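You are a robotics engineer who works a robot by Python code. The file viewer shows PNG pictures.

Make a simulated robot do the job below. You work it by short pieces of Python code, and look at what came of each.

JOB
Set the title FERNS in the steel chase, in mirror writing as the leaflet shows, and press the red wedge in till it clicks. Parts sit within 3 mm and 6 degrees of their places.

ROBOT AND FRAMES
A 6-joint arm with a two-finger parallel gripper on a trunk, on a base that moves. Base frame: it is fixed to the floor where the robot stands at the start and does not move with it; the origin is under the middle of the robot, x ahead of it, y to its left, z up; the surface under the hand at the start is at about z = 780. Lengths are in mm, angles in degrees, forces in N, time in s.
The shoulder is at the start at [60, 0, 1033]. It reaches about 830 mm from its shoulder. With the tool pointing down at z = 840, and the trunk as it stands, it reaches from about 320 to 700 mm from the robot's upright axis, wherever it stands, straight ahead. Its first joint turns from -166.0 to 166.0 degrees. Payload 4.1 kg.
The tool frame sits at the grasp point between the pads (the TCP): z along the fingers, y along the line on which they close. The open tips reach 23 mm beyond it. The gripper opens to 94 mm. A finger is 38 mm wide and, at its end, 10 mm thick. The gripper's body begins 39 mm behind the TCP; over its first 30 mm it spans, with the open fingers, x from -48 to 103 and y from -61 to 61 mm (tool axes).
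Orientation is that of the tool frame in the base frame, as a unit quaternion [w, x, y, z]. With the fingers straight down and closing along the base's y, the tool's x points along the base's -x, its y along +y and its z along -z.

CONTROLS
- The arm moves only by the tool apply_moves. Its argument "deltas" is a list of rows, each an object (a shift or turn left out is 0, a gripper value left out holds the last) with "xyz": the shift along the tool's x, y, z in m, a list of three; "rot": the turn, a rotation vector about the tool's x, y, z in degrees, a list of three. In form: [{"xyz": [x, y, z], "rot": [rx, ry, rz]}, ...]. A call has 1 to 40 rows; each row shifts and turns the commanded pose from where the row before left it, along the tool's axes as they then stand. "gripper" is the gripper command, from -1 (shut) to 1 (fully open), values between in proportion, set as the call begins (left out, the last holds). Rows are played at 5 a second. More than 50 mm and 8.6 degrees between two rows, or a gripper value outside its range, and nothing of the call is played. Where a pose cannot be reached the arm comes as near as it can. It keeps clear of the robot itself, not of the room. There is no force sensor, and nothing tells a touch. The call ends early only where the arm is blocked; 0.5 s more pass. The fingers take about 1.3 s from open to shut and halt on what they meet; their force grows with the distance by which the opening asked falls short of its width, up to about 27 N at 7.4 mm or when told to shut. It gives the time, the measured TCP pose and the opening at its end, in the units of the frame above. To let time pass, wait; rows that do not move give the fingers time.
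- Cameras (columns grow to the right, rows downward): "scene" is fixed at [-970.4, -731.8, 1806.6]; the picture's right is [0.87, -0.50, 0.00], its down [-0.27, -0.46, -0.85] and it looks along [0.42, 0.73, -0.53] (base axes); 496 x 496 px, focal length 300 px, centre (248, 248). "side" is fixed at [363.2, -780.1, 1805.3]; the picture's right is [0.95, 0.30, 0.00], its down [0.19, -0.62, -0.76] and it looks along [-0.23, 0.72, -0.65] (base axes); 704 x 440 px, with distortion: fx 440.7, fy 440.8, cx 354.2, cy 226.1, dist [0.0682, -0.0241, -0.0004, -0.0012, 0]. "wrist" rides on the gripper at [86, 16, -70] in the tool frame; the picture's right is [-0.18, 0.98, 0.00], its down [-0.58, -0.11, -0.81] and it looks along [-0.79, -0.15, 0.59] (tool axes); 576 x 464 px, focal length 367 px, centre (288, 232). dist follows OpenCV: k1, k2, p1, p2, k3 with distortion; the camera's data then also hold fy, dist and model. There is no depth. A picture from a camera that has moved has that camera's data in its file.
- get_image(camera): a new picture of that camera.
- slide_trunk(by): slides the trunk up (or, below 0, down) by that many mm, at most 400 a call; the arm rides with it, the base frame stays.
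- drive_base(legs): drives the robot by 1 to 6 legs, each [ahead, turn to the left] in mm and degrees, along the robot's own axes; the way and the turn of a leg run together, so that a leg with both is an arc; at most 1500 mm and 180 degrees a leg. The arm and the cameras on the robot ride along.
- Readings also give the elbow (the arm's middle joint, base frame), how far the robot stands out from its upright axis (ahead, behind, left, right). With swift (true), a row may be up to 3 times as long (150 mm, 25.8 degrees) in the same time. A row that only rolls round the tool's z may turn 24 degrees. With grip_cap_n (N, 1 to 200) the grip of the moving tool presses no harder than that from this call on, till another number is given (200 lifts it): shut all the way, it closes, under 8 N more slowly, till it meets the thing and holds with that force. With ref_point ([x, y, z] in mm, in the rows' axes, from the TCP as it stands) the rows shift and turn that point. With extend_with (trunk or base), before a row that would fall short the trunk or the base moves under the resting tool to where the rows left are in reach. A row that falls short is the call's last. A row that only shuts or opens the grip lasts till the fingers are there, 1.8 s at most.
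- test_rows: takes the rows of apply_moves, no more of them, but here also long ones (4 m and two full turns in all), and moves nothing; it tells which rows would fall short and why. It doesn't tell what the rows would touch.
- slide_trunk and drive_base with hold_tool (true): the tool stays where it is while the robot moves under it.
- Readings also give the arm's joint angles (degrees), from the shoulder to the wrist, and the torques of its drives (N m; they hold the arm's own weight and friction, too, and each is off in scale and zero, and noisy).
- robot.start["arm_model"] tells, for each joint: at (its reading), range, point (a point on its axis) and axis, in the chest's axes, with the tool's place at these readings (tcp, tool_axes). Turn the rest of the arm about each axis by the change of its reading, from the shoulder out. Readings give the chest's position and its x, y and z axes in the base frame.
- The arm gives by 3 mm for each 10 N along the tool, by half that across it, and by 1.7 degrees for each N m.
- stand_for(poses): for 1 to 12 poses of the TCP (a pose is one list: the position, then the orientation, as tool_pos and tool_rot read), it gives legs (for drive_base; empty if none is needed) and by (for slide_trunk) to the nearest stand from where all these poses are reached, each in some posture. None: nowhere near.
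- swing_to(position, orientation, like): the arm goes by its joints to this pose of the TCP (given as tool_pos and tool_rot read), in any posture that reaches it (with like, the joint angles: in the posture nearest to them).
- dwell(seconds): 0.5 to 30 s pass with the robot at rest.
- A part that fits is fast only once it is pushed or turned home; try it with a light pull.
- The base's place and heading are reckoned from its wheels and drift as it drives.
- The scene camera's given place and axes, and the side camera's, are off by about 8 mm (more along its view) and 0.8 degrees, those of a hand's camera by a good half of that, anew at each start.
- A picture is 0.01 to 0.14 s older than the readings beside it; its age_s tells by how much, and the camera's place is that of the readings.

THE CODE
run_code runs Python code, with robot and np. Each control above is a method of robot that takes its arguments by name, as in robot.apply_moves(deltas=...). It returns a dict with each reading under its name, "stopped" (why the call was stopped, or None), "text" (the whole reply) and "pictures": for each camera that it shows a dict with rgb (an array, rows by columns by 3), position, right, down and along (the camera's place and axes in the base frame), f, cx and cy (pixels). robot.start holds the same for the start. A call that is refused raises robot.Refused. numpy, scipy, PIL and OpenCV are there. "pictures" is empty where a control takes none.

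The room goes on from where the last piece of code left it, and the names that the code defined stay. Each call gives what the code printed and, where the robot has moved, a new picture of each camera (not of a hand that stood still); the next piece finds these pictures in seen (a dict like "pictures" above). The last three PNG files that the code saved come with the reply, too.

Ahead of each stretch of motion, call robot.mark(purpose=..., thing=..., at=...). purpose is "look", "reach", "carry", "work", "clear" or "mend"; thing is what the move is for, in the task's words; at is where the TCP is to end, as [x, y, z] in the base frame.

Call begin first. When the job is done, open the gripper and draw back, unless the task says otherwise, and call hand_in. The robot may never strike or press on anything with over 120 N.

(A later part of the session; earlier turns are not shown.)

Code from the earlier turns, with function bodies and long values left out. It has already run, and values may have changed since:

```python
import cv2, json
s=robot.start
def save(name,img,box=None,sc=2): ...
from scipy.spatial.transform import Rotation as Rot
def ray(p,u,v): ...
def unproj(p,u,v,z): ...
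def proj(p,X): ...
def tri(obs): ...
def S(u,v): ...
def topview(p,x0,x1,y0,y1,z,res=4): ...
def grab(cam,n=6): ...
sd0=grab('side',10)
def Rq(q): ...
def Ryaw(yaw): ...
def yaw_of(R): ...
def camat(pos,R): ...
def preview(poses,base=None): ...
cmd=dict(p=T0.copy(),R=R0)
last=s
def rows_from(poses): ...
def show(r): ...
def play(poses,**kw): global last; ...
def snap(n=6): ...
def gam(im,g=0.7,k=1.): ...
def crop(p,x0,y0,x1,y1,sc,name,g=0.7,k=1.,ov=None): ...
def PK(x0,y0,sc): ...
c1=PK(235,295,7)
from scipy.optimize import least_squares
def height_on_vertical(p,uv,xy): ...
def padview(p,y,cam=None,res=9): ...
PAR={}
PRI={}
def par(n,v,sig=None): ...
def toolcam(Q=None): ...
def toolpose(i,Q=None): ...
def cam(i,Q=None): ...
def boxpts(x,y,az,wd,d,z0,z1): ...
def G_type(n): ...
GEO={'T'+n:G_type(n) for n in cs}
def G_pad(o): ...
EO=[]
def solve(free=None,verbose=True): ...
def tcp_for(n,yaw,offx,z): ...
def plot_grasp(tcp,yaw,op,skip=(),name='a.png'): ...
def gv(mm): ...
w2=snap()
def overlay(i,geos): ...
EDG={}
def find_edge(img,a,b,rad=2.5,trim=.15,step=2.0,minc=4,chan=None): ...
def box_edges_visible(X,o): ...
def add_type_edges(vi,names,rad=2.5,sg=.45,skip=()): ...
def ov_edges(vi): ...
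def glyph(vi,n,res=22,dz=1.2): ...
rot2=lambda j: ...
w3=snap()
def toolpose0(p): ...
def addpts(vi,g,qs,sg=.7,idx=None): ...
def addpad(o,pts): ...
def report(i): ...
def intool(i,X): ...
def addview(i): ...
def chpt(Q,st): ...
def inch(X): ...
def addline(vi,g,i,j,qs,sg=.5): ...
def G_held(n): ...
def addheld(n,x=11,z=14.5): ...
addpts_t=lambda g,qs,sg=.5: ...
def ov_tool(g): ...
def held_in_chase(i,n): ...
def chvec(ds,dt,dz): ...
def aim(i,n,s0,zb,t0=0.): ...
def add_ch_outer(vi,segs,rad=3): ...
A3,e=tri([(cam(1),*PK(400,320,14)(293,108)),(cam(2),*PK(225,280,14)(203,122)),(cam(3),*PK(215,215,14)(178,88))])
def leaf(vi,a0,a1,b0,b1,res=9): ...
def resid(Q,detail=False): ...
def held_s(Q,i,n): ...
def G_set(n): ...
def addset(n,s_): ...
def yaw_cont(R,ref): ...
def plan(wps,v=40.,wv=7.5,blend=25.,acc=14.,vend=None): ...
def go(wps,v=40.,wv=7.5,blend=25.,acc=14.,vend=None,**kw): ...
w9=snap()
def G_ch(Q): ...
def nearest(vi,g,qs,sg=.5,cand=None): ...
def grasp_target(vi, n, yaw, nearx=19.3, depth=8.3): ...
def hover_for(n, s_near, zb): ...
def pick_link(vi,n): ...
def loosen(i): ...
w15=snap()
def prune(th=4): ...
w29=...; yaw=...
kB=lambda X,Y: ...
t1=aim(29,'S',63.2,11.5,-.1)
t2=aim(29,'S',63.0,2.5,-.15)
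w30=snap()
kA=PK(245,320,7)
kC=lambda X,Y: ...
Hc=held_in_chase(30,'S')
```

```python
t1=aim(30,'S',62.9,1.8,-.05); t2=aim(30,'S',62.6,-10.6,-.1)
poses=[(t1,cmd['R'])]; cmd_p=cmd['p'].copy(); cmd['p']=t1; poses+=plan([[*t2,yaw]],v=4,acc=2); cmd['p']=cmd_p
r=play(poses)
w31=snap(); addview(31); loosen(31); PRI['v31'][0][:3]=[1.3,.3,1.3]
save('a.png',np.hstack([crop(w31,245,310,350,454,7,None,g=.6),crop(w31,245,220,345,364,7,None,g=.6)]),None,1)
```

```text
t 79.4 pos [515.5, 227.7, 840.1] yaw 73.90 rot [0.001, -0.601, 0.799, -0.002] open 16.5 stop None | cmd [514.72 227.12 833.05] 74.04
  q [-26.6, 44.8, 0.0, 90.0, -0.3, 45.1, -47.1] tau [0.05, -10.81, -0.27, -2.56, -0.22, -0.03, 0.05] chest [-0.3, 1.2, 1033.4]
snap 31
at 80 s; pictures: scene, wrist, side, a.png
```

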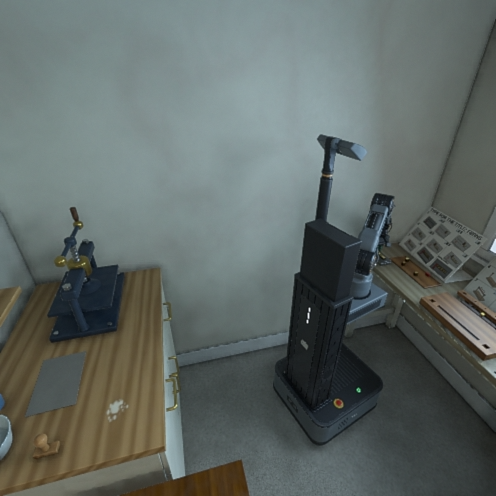

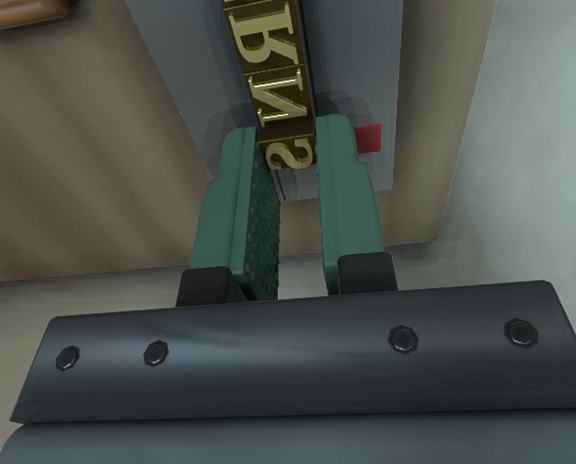

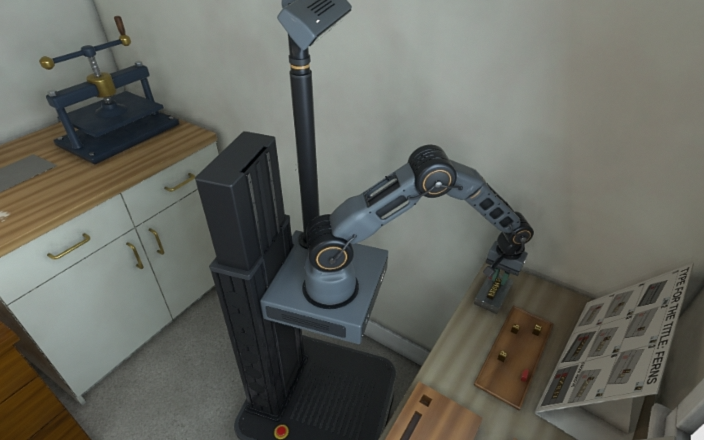

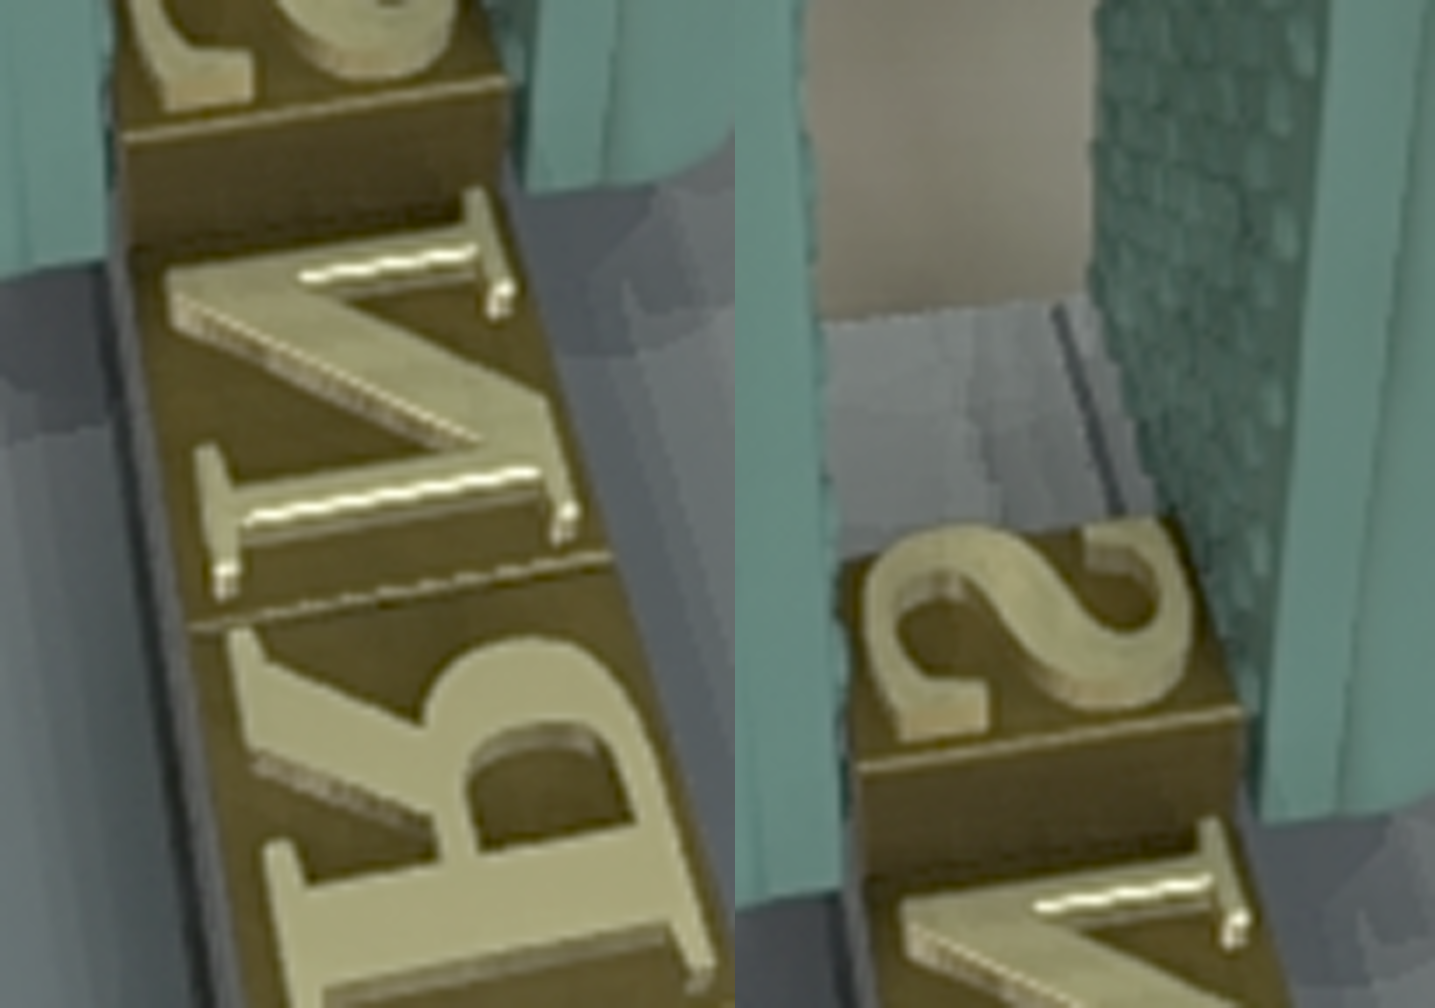

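```python
kA=PK(245,310,7); kC=lambda X,Y:PK(245,220,7)(X-735,Y)
addpts(31,'PN',{7:kA(187,630),4:kA(613,556),6:kA(128,250)},.5); addline(31,'PN',4,5,[kA(505,205)])
addpts(31,'ch',{16:kC(1057,303)},.7); addline(31,'ch',10,11,[kC(835,323),kC(1030,300)])
PRI['v31']=(np.array([1.3,.3,6,0,0,0]),np.array([1,1,2,.3,.3,.1])); PAR['v31'][:3]=[1.3,.3,6]
solve(['v31'],verbose=False)
add_ch_outer(31,[(8,11,0.43,.98),(9,10,.45,.68),(10,11,.9,.99)])
solve(['v31']); Hc=held_in_chase(31,'S'); print(Hc)
t,R=toolpose(31); print(inch(t+R.apply([[19,8.2,23],[19,-8.2,23]])))
```

```text
rms 0.7135608971283284 2223
v31 [ 1.35  0.27  5.75 -0.29 -0.36 -0.08] +- [0.13 0.14 0.15 0.13 0.21 0.1 ]
[[62.56  8.34 -5.34]
 [74.32  8.36 -5.39]
 [74.35 -8.17 -5.53]
 [62.58 -8.18 -5.48]
 [62.65  8.16 16.03]
 [74.41  8.17 15.98]
 [74.44 -8.35 15.84]
 [62.67 -8.37 15.89]]
[[61.26 -8.23  9.07]
 [61.23  8.17  9.19]]
at 80 s; pictures: none, as the robot has not moved
```

```python
robot.mark(purpose='mend',thing='type S',at=[float(x) for x in cmd['p']])
p=cmd['p'].copy(); R=cmd['R']
seq=[(0,0,3),(0.2,0,5.5),(1.1,0,5.5),(1.1,0,4),(1.1,0,2),(1.0,0,.3),(.7,0,0)]
r=play([(p+chvec(*d),R) for d in seq])
w32=snap(); addview(32); loosen(32); PRI['v32'][0][:3]=[1.3,.3,1.3]
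save('a.png',np.hstack([crop(w32,245,310,350,454,7,None,g=.6),crop(w32,245,220,345,364,7,None,g=.6)]),None,1)
```

```text
t 81.0 pos [516.1, 228.5, 838.9] yaw 73.90 rot [0.0, -0.601, 0.799, -0.001] open 16.4 stop None | cmd [514.91 227.79 833.05] 74.04
  q [-26.6, 45.1, 0.0, 89.9, -0.2, 45.1, -47.1] tau [-0.44, -15.18, -0.18, -4.35, 0.04, 0.1, 0.0] chest [0.1, 1.2, 1033.4]
snap 32
at 81 s; pictures: scene, wrist, side, a.png
```

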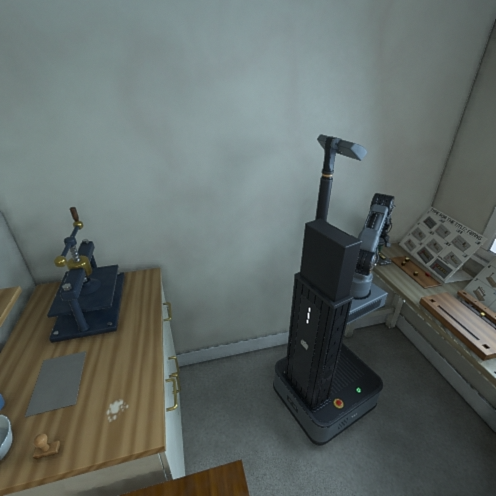

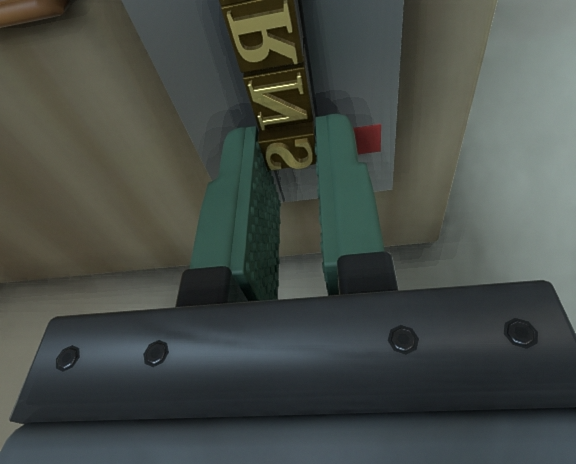

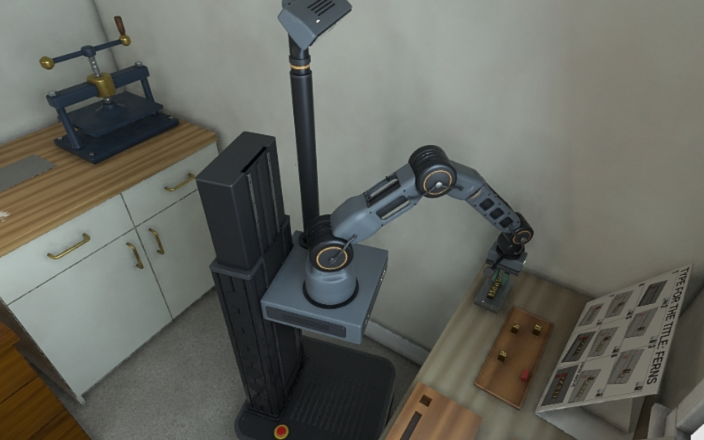

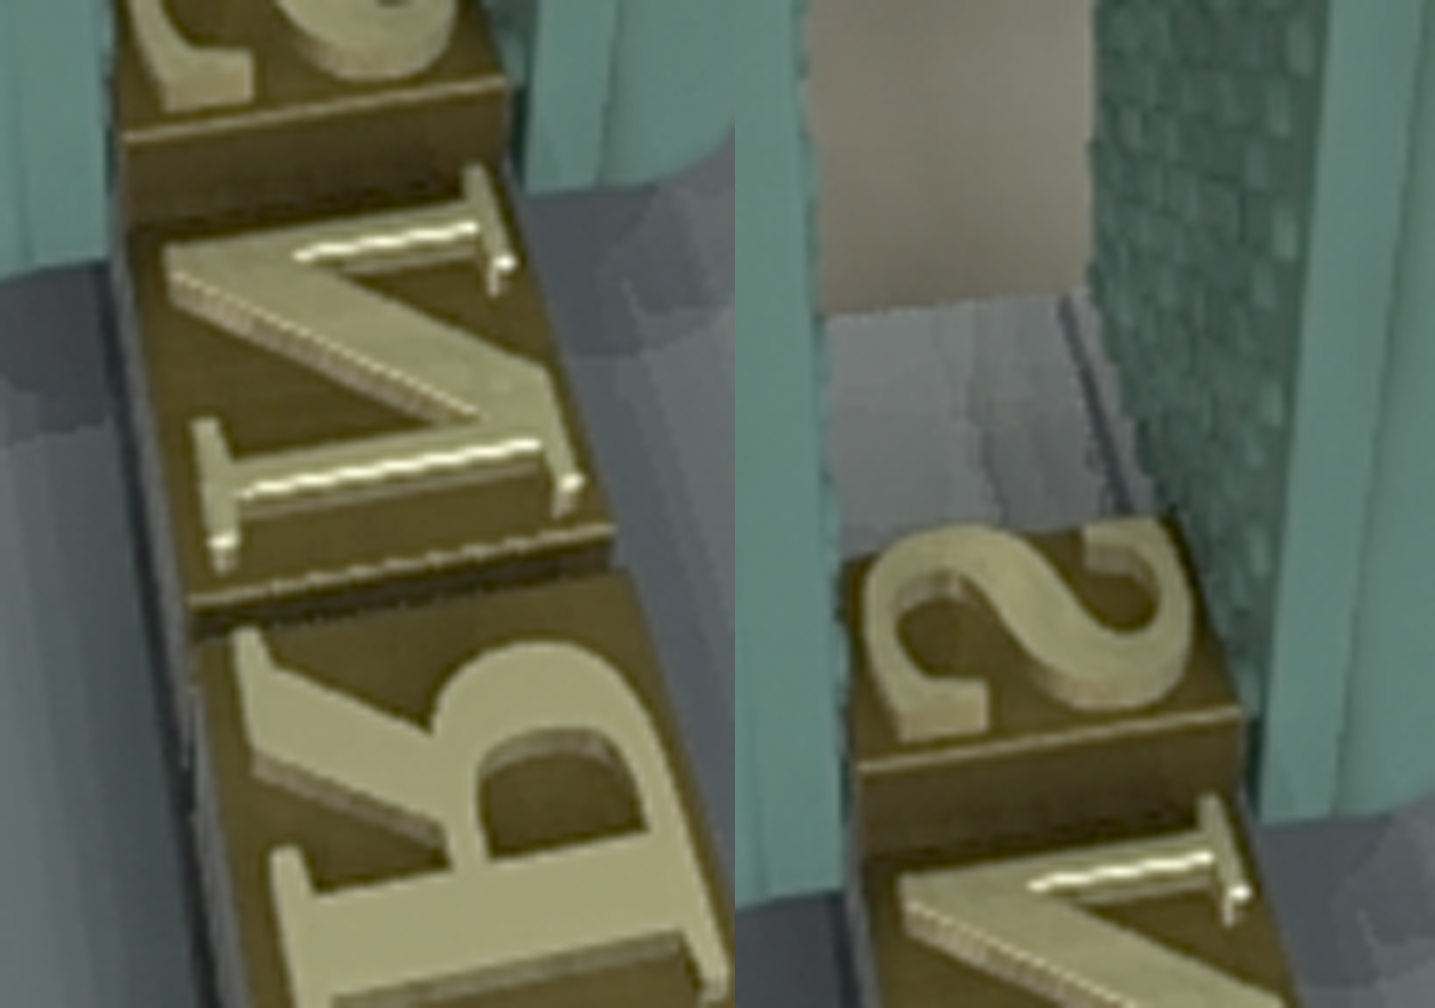

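```python
kA=PK(245,310,7); kC=lambda X,Y:PK(245,220,7)(X-735,Y)
addpts(32,'PR',{6:kA(196,650),5:kA(630,570)},.5); addline(32,'PR',4,5,[kA(730,880)])
addpts(32,'ch',{16:kC(1064,293)},.7); addline(32,'ch',10,11,[kC(835,316),kC(1030,294)])
PRI['v32']=(np.array([1.3,.3,5,0,0,0]),np.array([1,1,2,.3,.3,.1])); PAR['v32'][:3]=[1.3,.3,5]
solve(['v32'],verbose=False)
add_ch_outer(32,[(8,11,0.43,.98),(9,10,.45,.68),(10,11,.9,.99)])
solve(['v32']); Hc=held_in_chase(32,'S'); print(Hc)
c=cam(32); zt=PAR['ch'][3]+10.1
print([inch(unproj(c,*kA(*q),zt)) for q in[(187,605),(616,527),(128,228)]])
```

```text
rms 0.7113732389928188 2260
v32 [ 1.56  1.08  4.26 -0.63 -0.1  -0.07] +- [0.13 0.14 0.15 0.14 0.19 0.09]
[[63.83  8.22 -6.73]
 [75.59  8.24 -6.86]
 [75.61 -8.29 -6.96]
 [63.85 -8.3  -6.83]
 [64.07  8.1  14.64]
 [75.83  8.11 14.51]
 [75.85 -8.41 14.41]
 [64.09 -8.43 14.54]]
[array([46.06, -8.41, 10.1 ]), array([46.28,  8.08, 10.1 ]), array([62.88, -8.43, 10.1 ])]
at 81 s; pictures: none, as the robot has not moved
```

```python
p=cmd['p'].copy(); R=cmd['R']
r=play([(p+chvec(*d),R) for d in[(-.3,0,1.5),(-1.,0,2.3),(-1.5,0,2.3)]])
robot.mark(purpose='clear',thing='type S',at=[float(x) for x in cmd['p']+[0,0,45]])
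r=play([(cmd['p'],cmd['R'])]*2,gripper=gv(23))
w33=snap(); addview(33); loosen(33); PRI['v33'][0][:3]=[1.3,.3,1.3]; addset('S',68.3)
save('a.png',np.hstack([crop(w33,245,310,350,454,7,None,g=.6),crop(w33,245,220,345,364,7,None,g=.6)]),None,1)
```

```text
t 81.8 pos [516.2, 228.9, 838.7] yaw 73.99 rot [0.001, -0.602, 0.799, 0.0] open 16.4 stop None | cmd [514.5  226.35 835.35] 74.04
  q [-26.6, 44.9, 0.0, 90.2, -0.1, 44.9, -47.4] tau [0.13, -16.54, -0.26, -4.65, 0.04, 0.21, -0.01] chest [-0.7, 0.2, 1033.6]
t 83.2 pos [515.7, 227.5, 837.0] yaw 73.90 rot [0.0, -0.601, 0.799, 0.0] open 23.5 stop None | cmd [514.5  226.35 835.35] 74.04
  q [-26.5, 44.9, 0.0, 90.4, -0.1, 44.7, -47.4] tau [-0.55, -17.69, -0.44, -6.18, -0.03, 0.03, 0.02] chest [-0.7, 0.1, 1033.7]
snap 33
at 83 s; pictures: scene, wrist, side, a.png
```

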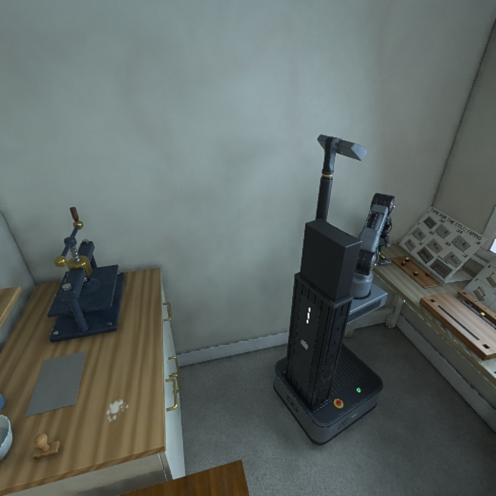

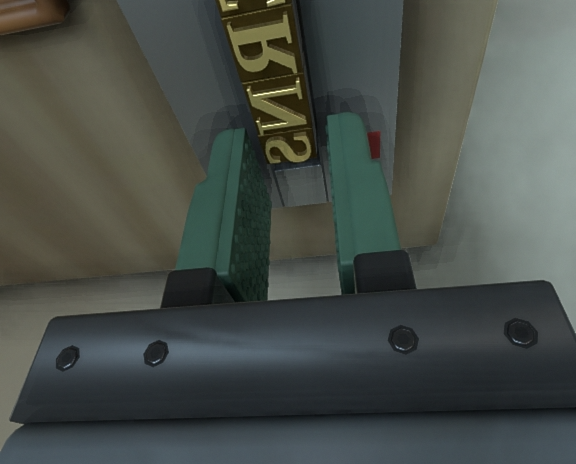

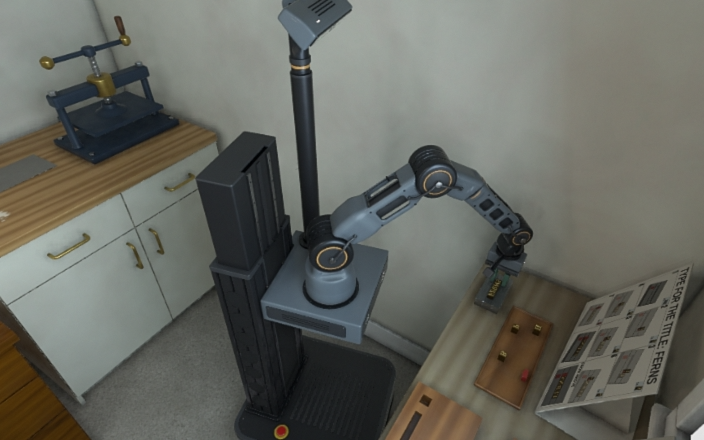

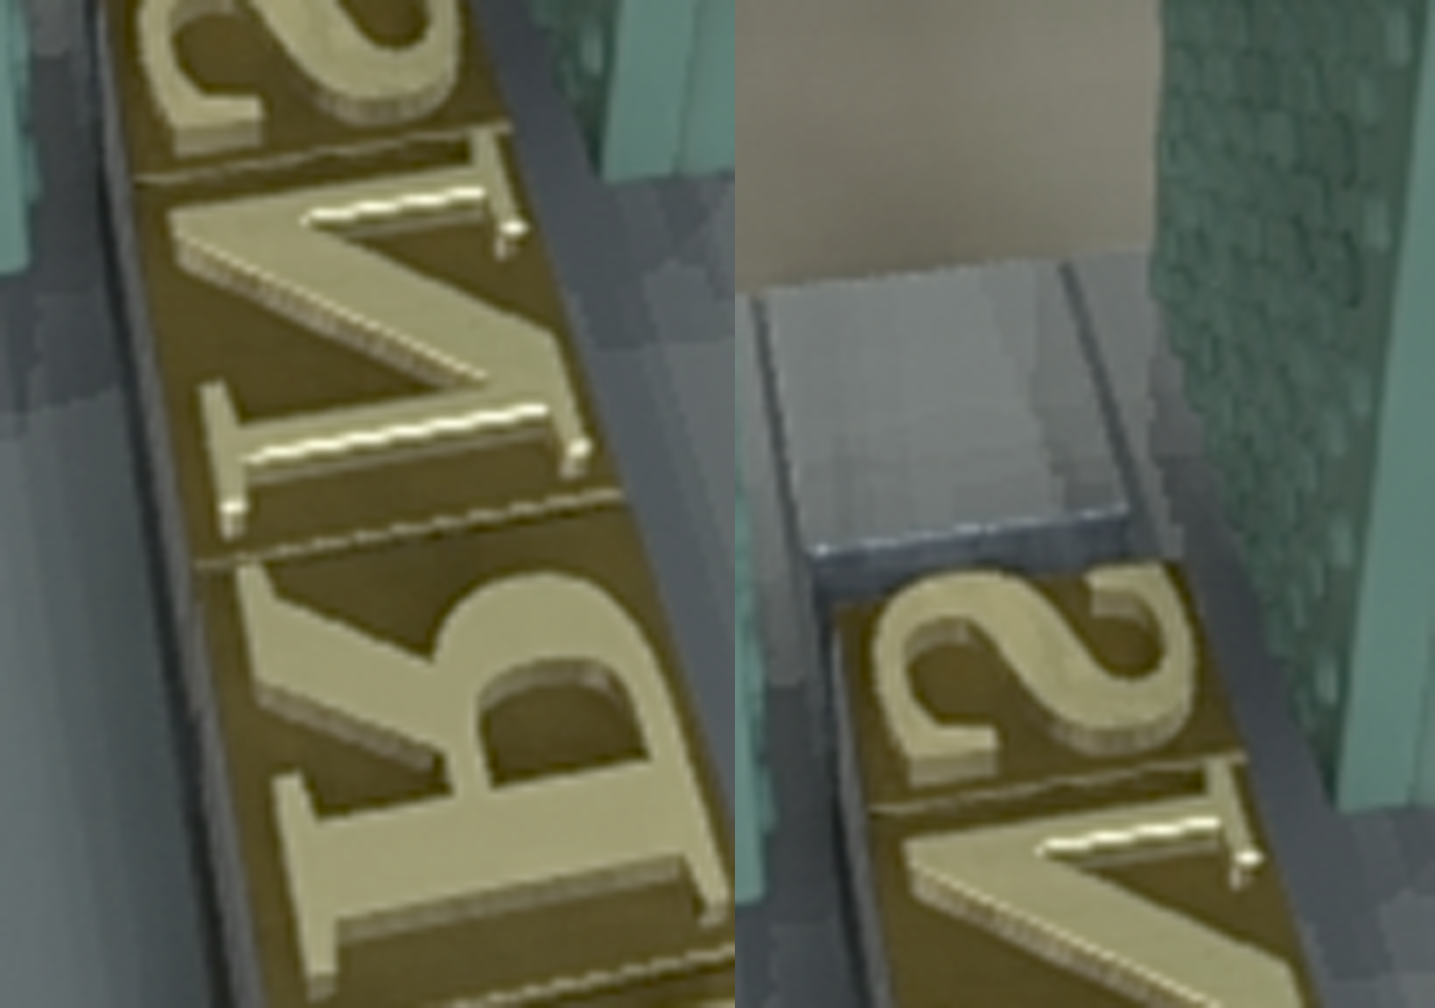

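```python
print(last['text'])
kA=PK(245,310,7); kC=lambda X,Y:PK(245,220,7)(X-735,Y)
PAR['PN2']=PAR['PN'].copy(); PRI['PN2']=PRI['PN']; PAR['TN2']=PAR['TN']
GEO['PN2']=lambda Q: G_set('N')({**Q,'PN':Q['PN2']}); del PAR['TN2']
addpts(33,'PN2',{7:kA(193,566),4:kA(625,493)},.5); addline(33,'PN2',6,7,[kA(135,200)]); addline(33,'PN2',4,5,[kA(512,150)])
addpts(33,'PS',{7:kA(132,182),4:kA(513,125),6:kC(833,604),5:kC(1185,560)},.5); addline(33,'PR',4,7,[kA(470,1000),kA(725,951)])
addpts(33,'ch',{16:kC(1063,260),17:kC(756,293),3:kC(806,553),2:kC(1136,508)},.5)
add_ch_outer(33,[(8,11,0.43,.62),(9,10,.45,.62)])
solve(['v33','PS','PN2']); print(inch(GEO['PS'](PAR))[4:]); print(inch(GEO['PN2'](PAR))[4:])
crop(w3,20,315,170,440,8,'a.png',g=.6); crop(w15,365,325,475,464,7,'b.png',g=.6); crop(w2,80,395,200,464,9,'c.png',g=.6)
```

```text
clock: 83.2
tool_pos: [515.7, 227.5, 837.0]
tool_rot: [0.0, -0.601, 0.799, 0.0]
opening: 23.5
joint angles: [-26.5, 44.9, 0.0, 90.4, -0.1, 44.7, -47.4]
joint torques: [-0.55, -17.69, -0.44, -6.18, -0.03, 0.03, 0.02]
elbow: [283.7, 109.9, 1228.7]
joints allow a turn about the tool's z of: [220.0, -120.0]
trunk travel left (down, up): [-463.0, 127.0]
robot x, y, heading: [5.2, 0.3, -0.1]
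stands out: [571.0, 260.0, 279.0, 268.0]
chest position: [-0.7, 0.1, 1033.7]
chest axes: [[1.0, -0.0001, 0.0], [0.0001, 1.0, -0.0001], [0.0, 0.0001, 1.0]]
rms 0.7078066278543477 2303
v33 [ 1.11  0.26  1.06 -0.02 -0.   -0.02] +- [0.09 0.12 0.21 0.09 0.1  0.09]
PS [68.07 -0.03 -0.06] +- [0.14 0.12 0.52]
PN2 [53.23 -0.09 -0.27] +- [0.12 0.12 0.45]
[[62.19  8.24 10.1 ]
 [73.96  8.23 10.1 ]
 [73.94 -8.3  10.1 ]
 [62.18 -8.29 10.1 ]]
[[44.67  8.21 10.1 ]
 [61.88  8.13 10.1 ]
 [61.8  -8.4  10.1 ]
 [44.59 -8.32 10.1 ]]
at 83 s; pictures: a.png, b.png, c.png
```

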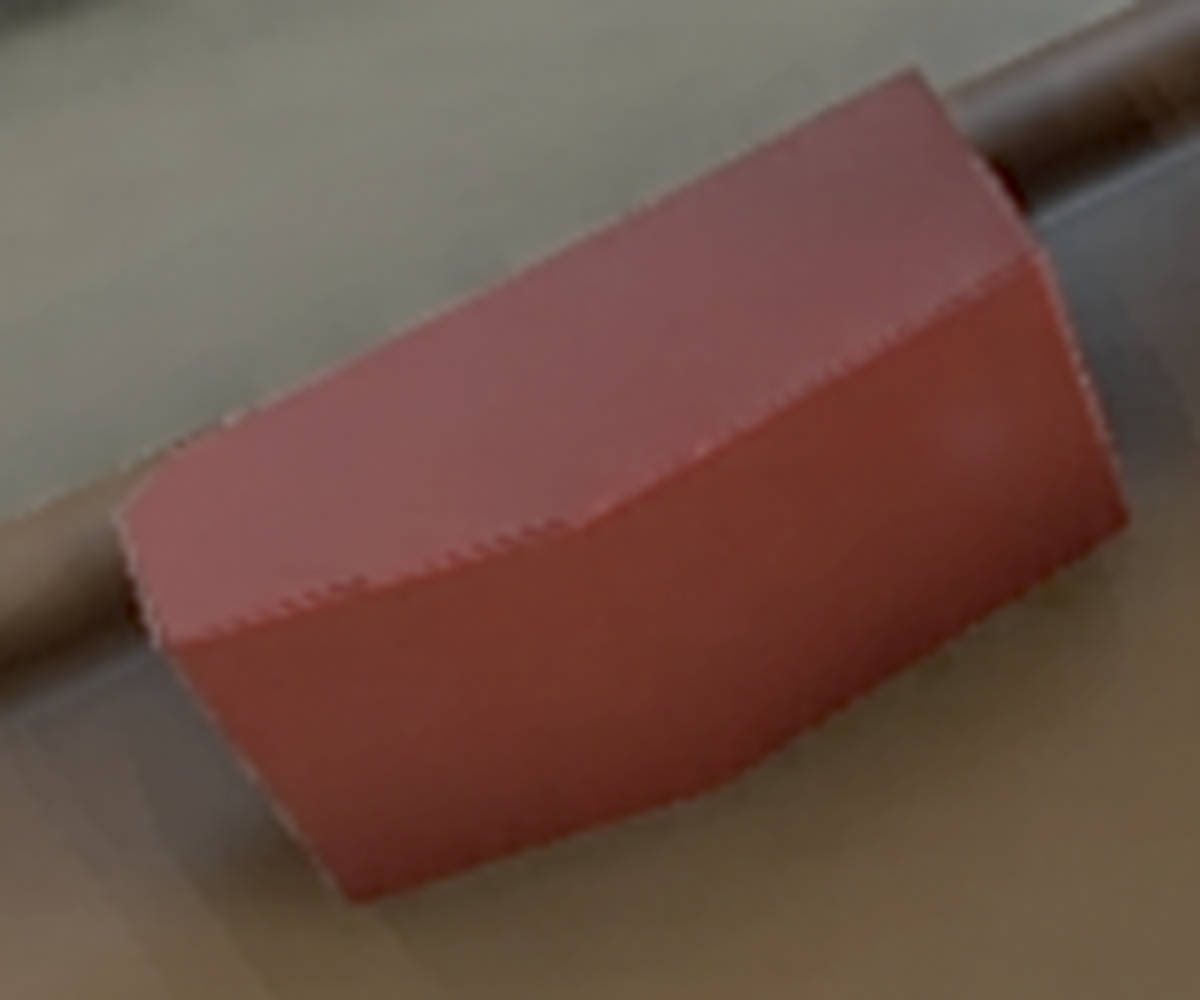

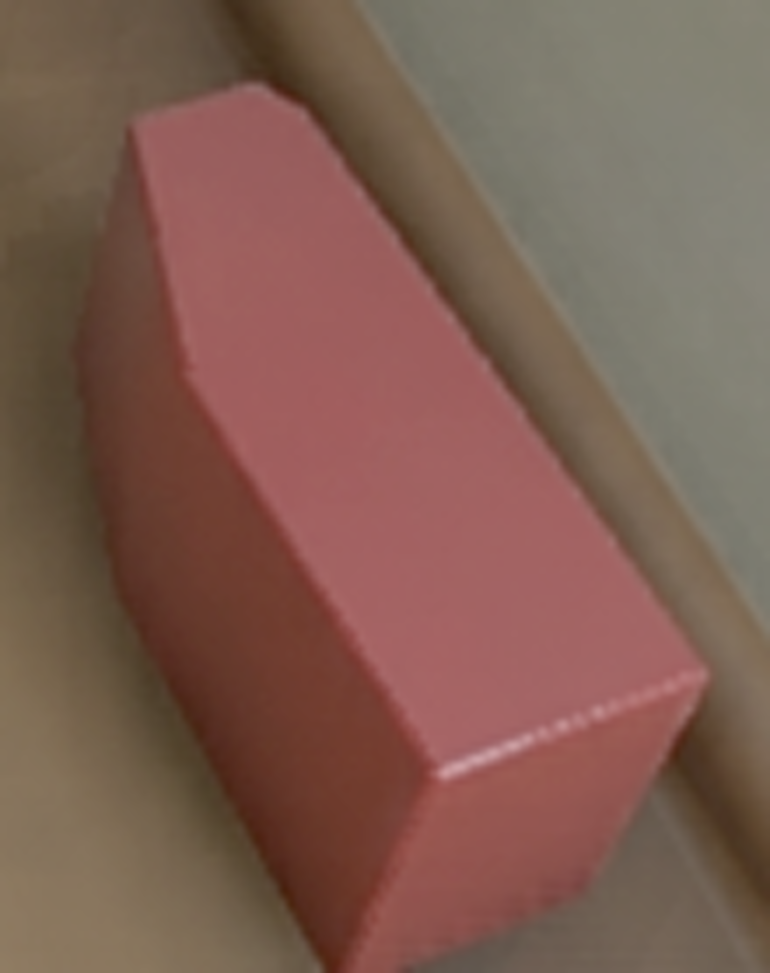

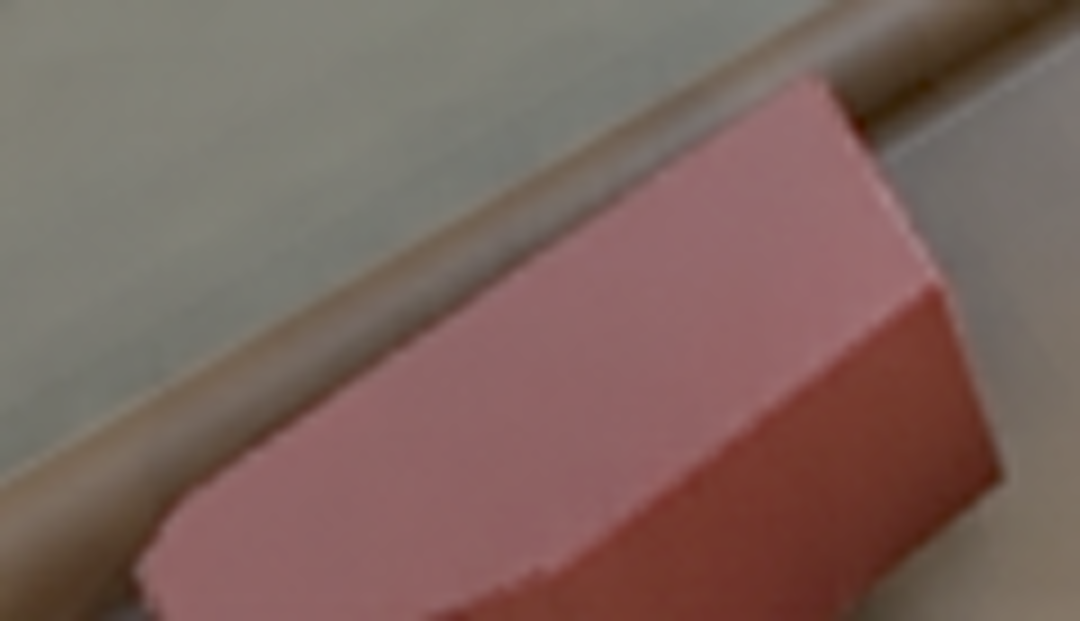

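```python
# wedge frame: a along its length from the head, n across its thickness from the flat side, b over its width
par('W',[599,-76,78],[10,10,20]); par('Wd',[27,11,16,15,6.5,2,1.2],[5,3,3,4,3,1.5,1])  # L,T,B,taper start,tip n,chamfer length,chamfer n
def wprof(Q):
    L,T,B,a0,nt,cl,cn=Q['Wd']; return np.array([(0,0),(0,T),(a0,T),(L,nt),(L,cn),(L-cl,0)])
def G_w(Q):
    x,y,az=Q['W']; a=np.array([np.cos(np.radians(az)),np.sin(np.radians(az))]); n=np.array([-a[1],a[0]]); P_=wprof(Q); xy=np.array([x,y])+P_[:,:1]*a+P_[:,1:]*n; z=Q['ty'][2]
    return np.vstack([np.c_[xy,np.full(6,z)],np.c_[xy,np.full(6,z+Q['Wd'][2])]])
GEO['W']=G_w; WE=[(i,(i+1)%6) for i in range(6)]+[(6+i,6+(i+1)%6) for i in range(6)]+[(i,i+6) for i in range(6)]; EDG['W']=WE
kA=PK(20,315,8); kB=PK(365,325,7); kC=PK(80,395,9)
addpts(3,'W',{6:kA(915,65),7:kA(1042,253),8:kA(570,527),9:kA(165,648),10:kA(117,516),11:kA(165,462),1:kA(1131,522),2:kA(715,793),3:kA(350,908)},.6)
addpts(15,'W',{6:kB(711,672),7:kB(436,775),8:kB(190,372),9:kB(131,123),10:kB(255,83),11:kB(308,108),0:kB(583,895),2:kB(118,590),3:kB(76,350)},.6)
addpts(2,'W',{6:kC(812,70),7:kC(941,285),8:kC(545,570),10:kC(134,574),11:kC(178,505),1:kC(1005,480)},.6)
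addpts(1,'W',{9:c1(530,128),8:c1(592,188),7:c1(703,246),6:c1(745,190),3:c1(526,218),2:c1(582,275),1:c1(696,330)},.7)
solve(['W','Wd']); print(GEO['W'](PAR))
zfl=PAR['ch'][3]-11.3
for vi,q in[(5,PK(235,205,8)(260,510)),(6,PK(235,190,8)(260,462)),(7,PK(235,165,10)(330,585)),(11,PK(245,230,10)(270,597)),(12,PK(245,205,10)(270,618)),(13,PK(245,180,7)(170,460)),(14,PK(245,170,7)(150,507)),(18,PK(245,200,7)(200,607)),(19,PK(245,190,7)(200,492)),(20,PK(245,170,7)(165,640))]:
    print(vi,inch(unproj(cam(vi),*q,zfl)))
print(inch(unproj(cam(7),*PK(150,310,5)(1281,637),780)))
# things round the tray's right end and the bench
c=cam(0); print('board',[tri([(c,*u0),(sd0,*u1)]) for u0,u1 in[((314,119),S(210,940))]])
print('bench edge',[inch(unproj(cam(29),*q,780.3)) for q in[(475,2),(438,210),(300,231),(5,260)]],[unproj(cam(29),*q,780.3) for q in[(475,2),(438,210),(5,260)]])
```

```text
rms 0.7130515710547196 2375
W [599.46 -77.7   78.42] +- [0.13 0.06 0.3 ]
Wd [26.81 11.08 16.38 15.84  7.27  1.66  1.33] +- [0.09 0.12 0.13 0.1  0.16 0.14 0.19]
[[599.46 -77.7  784.95]
 [588.6  -75.47 784.95]
 [591.78 -59.96 784.95]
 [597.71 -49.97 784.95]
 [603.53 -51.17 784.95]
 [604.5  -53.06 784.95]
 [599.46 -77.7  801.33]
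 [588.6  -75.47 801.33]
 [591.78 -59.96 801.33]
 [597.71 -49.97 801.33]
 [603.53 -51.17 801.33]
 [604.5  -53.06 801.33]]
5 [ 83.73   3.51 -11.3 ]
6 [ 84.38   3.2  -11.3 ]
7 [ 84.08   4.6  -11.3 ]
11 [ 83.5    2.86 -11.3 ]
12 [ 83.86   3.51 -11.3 ]
13 [ 84.12   2.99 -11.3 ]
14 [ 83.93   1.3  -11.3 ]
18 [ 83.39   2.27 -11.3 ]
19 [ 83.81   2.66 -11.3 ]
20 [ 84.01   0.49 -11.3 ]
[-20.28  34.5  -26.74]
board [(array([ 496.75, -224.81,  816.86]), [array([-4. , -3.9]), array([ 1.9, -1.5])])]
bench edge [array([ 64.71, -68.88, -26.44]), array([186.75, -72.8 , -26.44]), array([193.72,  16.15, -26.44]), array([191.6 , 244.51, -26.44])] [array([445.71, 231.28, 780.3 ]), array([475.51, 349.69, 780.3 ]), array([781.92, 267.09, 780.3 ])]
at 83 s; pictures: none, as the robot has not moved
```

```python
def onplane(c,uv,P0,n):
    d=ray(c,*uv); return c['position']+d*((P0-c['position'])@n)/(d@n)
k9=PK(380,180,7); tv=chvec(0,1,0)
for q in[(1200,557),(1145,598),(1092,640)]: print(inch(onplane(cam(9),k9(*q),chpt(PAR,[0,-9.05,0])[0],tv)))
tcm=toolcam()
for z in(-39,-42): print([onplane(tcm,q,np.array([0,0,z]),np.array([0,0,1.])) for q in[(49,316),(549,280)]])
print([onplane(tcm,q,np.array([20.,0,0]),np.array([1.,0,0])) for q in[(10,420),(575,345)]])
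sd1=grab('side',8)
save('a.png',gam(sd0['rgb']),(375,250,485,380),8)
save('b.png',gam(sd1['rgb']),(460,215,545,320),9)
crop(w9,500,230,576,290,14,'c.png',g=.55)
```

```text
[87.2  -9.05 -1.31]
[85.39 -9.05 -6.35]
[ 83.65  -9.05 -11.63]
[array([ 25.17, -47.89, -39.  ]), array([ 24.  ,  47.75, -39.  ])]
[array([ 31.17, -41.89, -42.  ]), array([ 30.11,  44.45, -42.  ])]
[array([ 20. , -52.2, -57.5]), array([ 20.  ,  49.24, -49.  ])]
at 83 s; pictures: a.png, b.png, c.png
```

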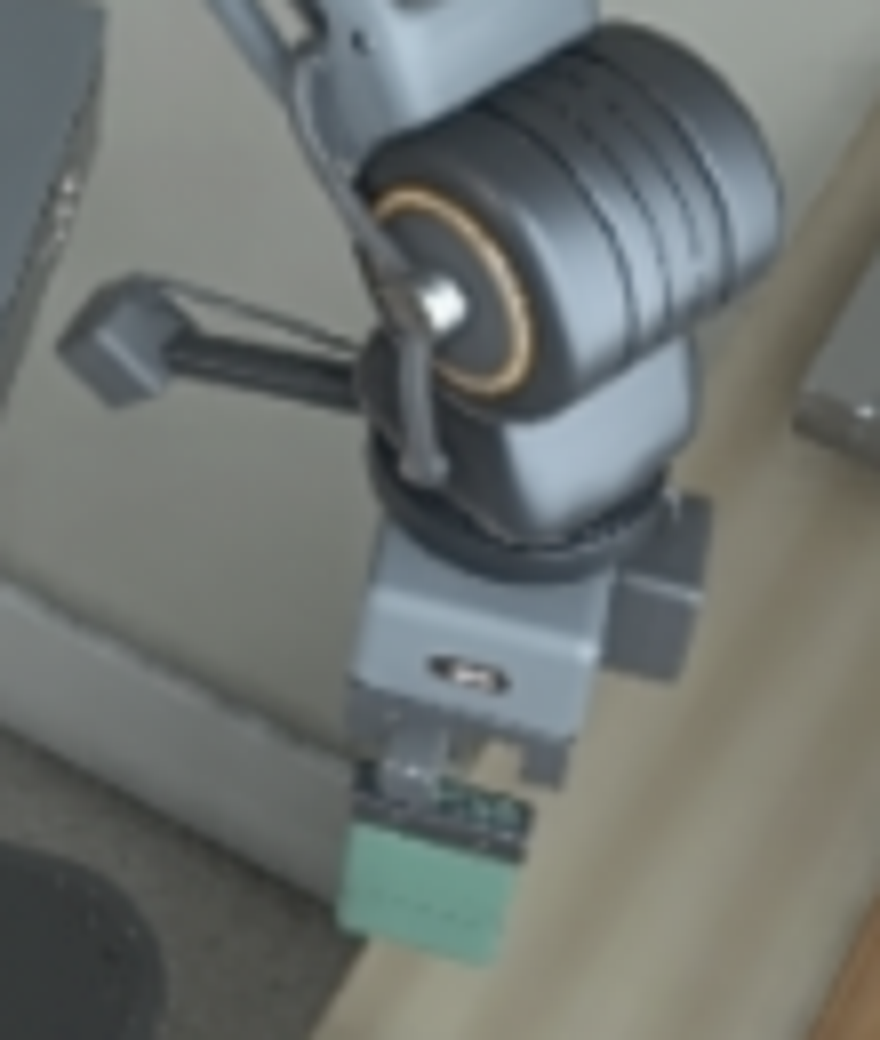

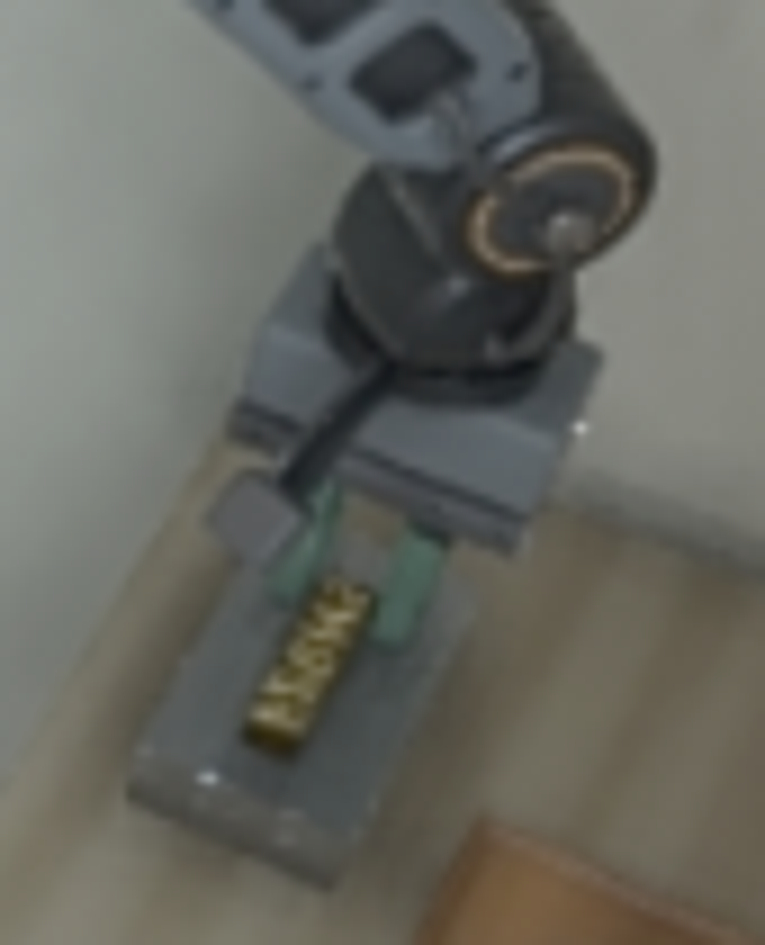

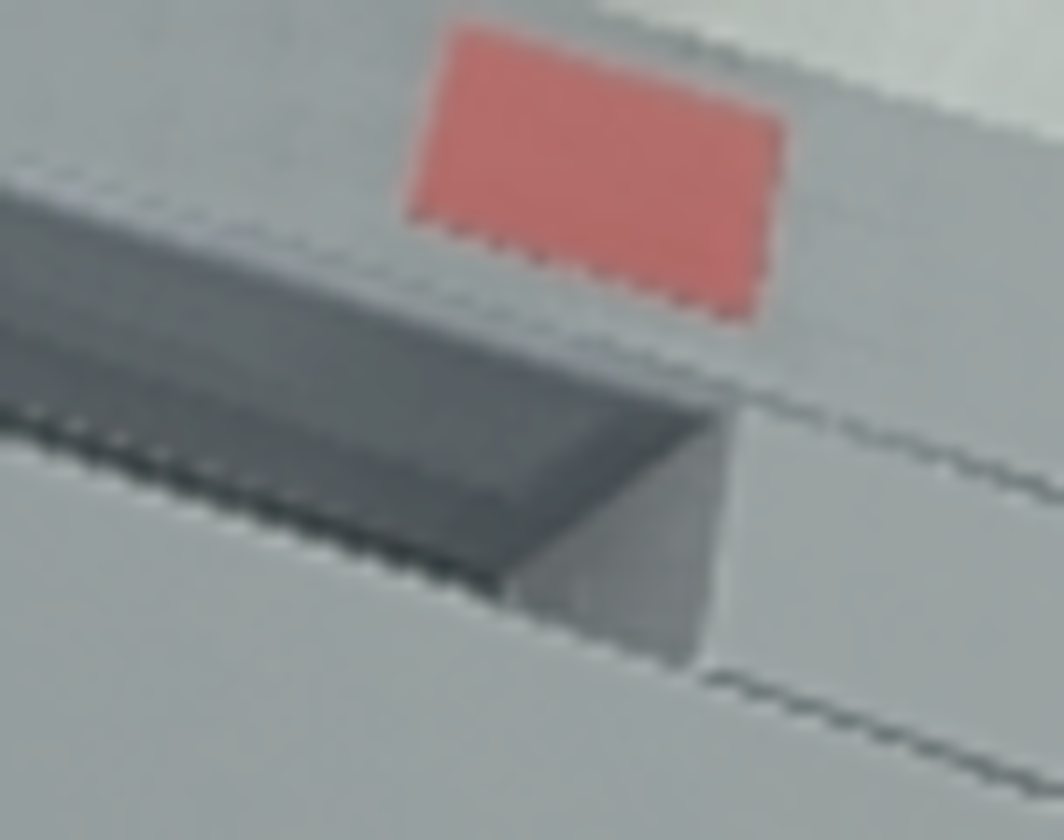

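```python
def wframe():
    x,y,az=PAR['W']; a=np.array([np.cos(np.radians(az)),np.sin(np.radians(az)),0]); n=np.array([-a[1],a[0],0]); return np.array([x,y,PAR['ty'][2]]),a,n
WO,Wa,Wn=wframe(); up=np.array([0,0,1.])
inW=lambda X: np.array([(np.array(X)-WO)@Wa,(np.array(X)-WO)@Wn,(np.array(X)-WO)[...,2]]).T
kA=PK(20,315,8); kC=PK(80,395,9); zf=PAR['ty'][2]
print('rim foot',[inW(unproj(cam(2),*kC(*q),zf)) for q in[(885,155),(1075,35)]],[inW(unproj(cam(3),*kA(*q),zf)) for q in[(1040,222),(1195,145),(5,722),(150,660)]])
k2=PK(60,250,3); k3=PK(150,200,4)
print('rim corner top',[ (inW(X),e) for X,e in [tri([(cam(2),*k2(755,208)),(cam(3),*k3(640,212))])]])
print('R,B,H,P',[inW(np.r_[PAR['T'+n][:2],zf]) for n in 'BHP'])
print('leaflet corner',inW(A3))
th=57.
def Rwedge(a,bdown,th):
    z=np.sin(np.radians(th))*a+np.cos(np.radians(th))*bdown; x=np.cos(np.radians(th))*a-np.sin(np.radians(th))*bdown
    return Rot.from_matrix(np.array([x,np.cross(z,x),z]).T)
Rp=Rwedge(Wa,-up,th); sv=chvec(1,0,0); Rs=Rwedge(-up,-tv,th)
print(Rp.as_matrix(),Rs.as_matrix(),Wn,sv,sep='\n')
am=s['arm_model']
def fk(q):
    P_=np.array(am['point'],float); A=np.array(am['axis'],float); R=Rot.identity(); t=np.zeros(3); pts=[]
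    for i in range(7):
        if np.linalg.norm(A[i])<.5: continue
        Ri=Rot.from_rotvec(A[i]/np.linalg.norm(A[i])*np.radians(q[i]-am['at'][i])); pts.append(t+R.apply(P_[i]))
        t=t+R.apply(P_[i]-Ri.apply(P_[i])); R=R*Ri
    ch=np.array(last['chest position'])
    return t+R.apply(am['tcp'])+ch,R*Rot.from_matrix(np.array(am['tool_axes']).T),np.array(pts)+ch
def ik(p,R,q0):
    def f(x):
        q=np.insert(x,2,0); t,Q,_=fk(q); return np.r_[t-p,200*(Q*R.inv()).as_rotvec()]
    r=least_squares(f,np.delete(np.array(q0,float),2)); return np.insert(r.x,2,0),np.abs(r.fun).max()
Tp=WO+Wa*1.0+Wn*5.54+up*1.3-Rp.apply([-19,0,23]); print('pick',Tp,ik(Tp,Rp,[20,45,0,80,-60,60,120]))
```

```text
rim foot [array([-2.53, -4.76,  0.  ]), array([-11.84,  -4.15,   0.  ])] [array([-3.01, -4.54,  0.  ]), array([-9.79, -4.04,  0.  ]), array([34.6 , -7.91,  0.  ]), array([30.06, -7.15,  0.  ])]
rim corner top [(array([-75.87,  -3.48,   1.16]), [array([ 0.1, -0. ]), array([-0.1,  0. ])])]
R,B,H,P [array([36.71, 67.61,  0.  ]), array([165.99,   6.52,   0.  ]), array([140.07,  59.07,   0.  ])]
leaflet corner [-57.64 -39.98   7.25]
[[ 0.11  0.98  0.17]
 [ 0.53 -0.2   0.82]
 [ 0.84 -0.   -0.54]]
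[[ 0.81 -0.28 -0.52]
 [-0.23 -0.96  0.15]
 [-0.54 -0.   -0.84]]
[-0.98  0.2   0.  ]
[0.28 0.96 0.  ]
pick [592.43 -84.36 814.71] (array([24.55, 64.84,  0.  , 72.37, 58.13, 74.23, 43.46]), np.float64(8.003553375601768e-10))
at 83 s; pictures: none, as the robot has not moved
```

```python
az=73.8; ru=np.array([np.cos(np.radians(az)),np.sin(np.radians(az)),0]); rv=np.array([ru[1],-ru[0],0]); RO=WO-Wn*5.0
res=30; V,Z=np.meshgrid(np.arange(-4,14,1/res),np.arange(10,-6,-1/res))
def backp(vi,us):
    c=cam(vi); acc=0
    for u in us:
        X=RO+u*ru+V[...,None]*rv+Z[...,None]*up; uv=proj(c,X.reshape(-1,3)).reshape(*V.shape,2).astype(np.float32)
        acc=acc+cv2.remap(c['rgb'].astype(np.float32),uv[...,0],uv[...,1],cv2.INTER_CUBIC)/len(us)
    im=gam(acc*1.3,.7).astype(np.uint8).copy()
    for z in range(-4,10,2): im[int((10-z)*res),::(2 if z==0 else 8)]=(0,255,255)
    for v in range(-2,14,2): im[::(2 if v==0 else 8),int((v+4)*res)]=(0,255,255)
    cv2.putText(im,str(vi),(5,25),0,.9,(255,255,255),2); return im
ims=[backp(2,np.arange(-20,-8,1)),backp(3,np.arange(-22,-10,1)),backp(21,np.arange(55,80,2)),backp(15,np.arange(42,55,1)),backp(1,np.arange(-50,-20,2)),backp(9,np.arange(150,170,2))]
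save('a.png',np.vstack([np.hstack(ims[:3]),np.hstack(ims[3:])]),None,.9)
```

```text
at 83 s; pictures: a.png
```

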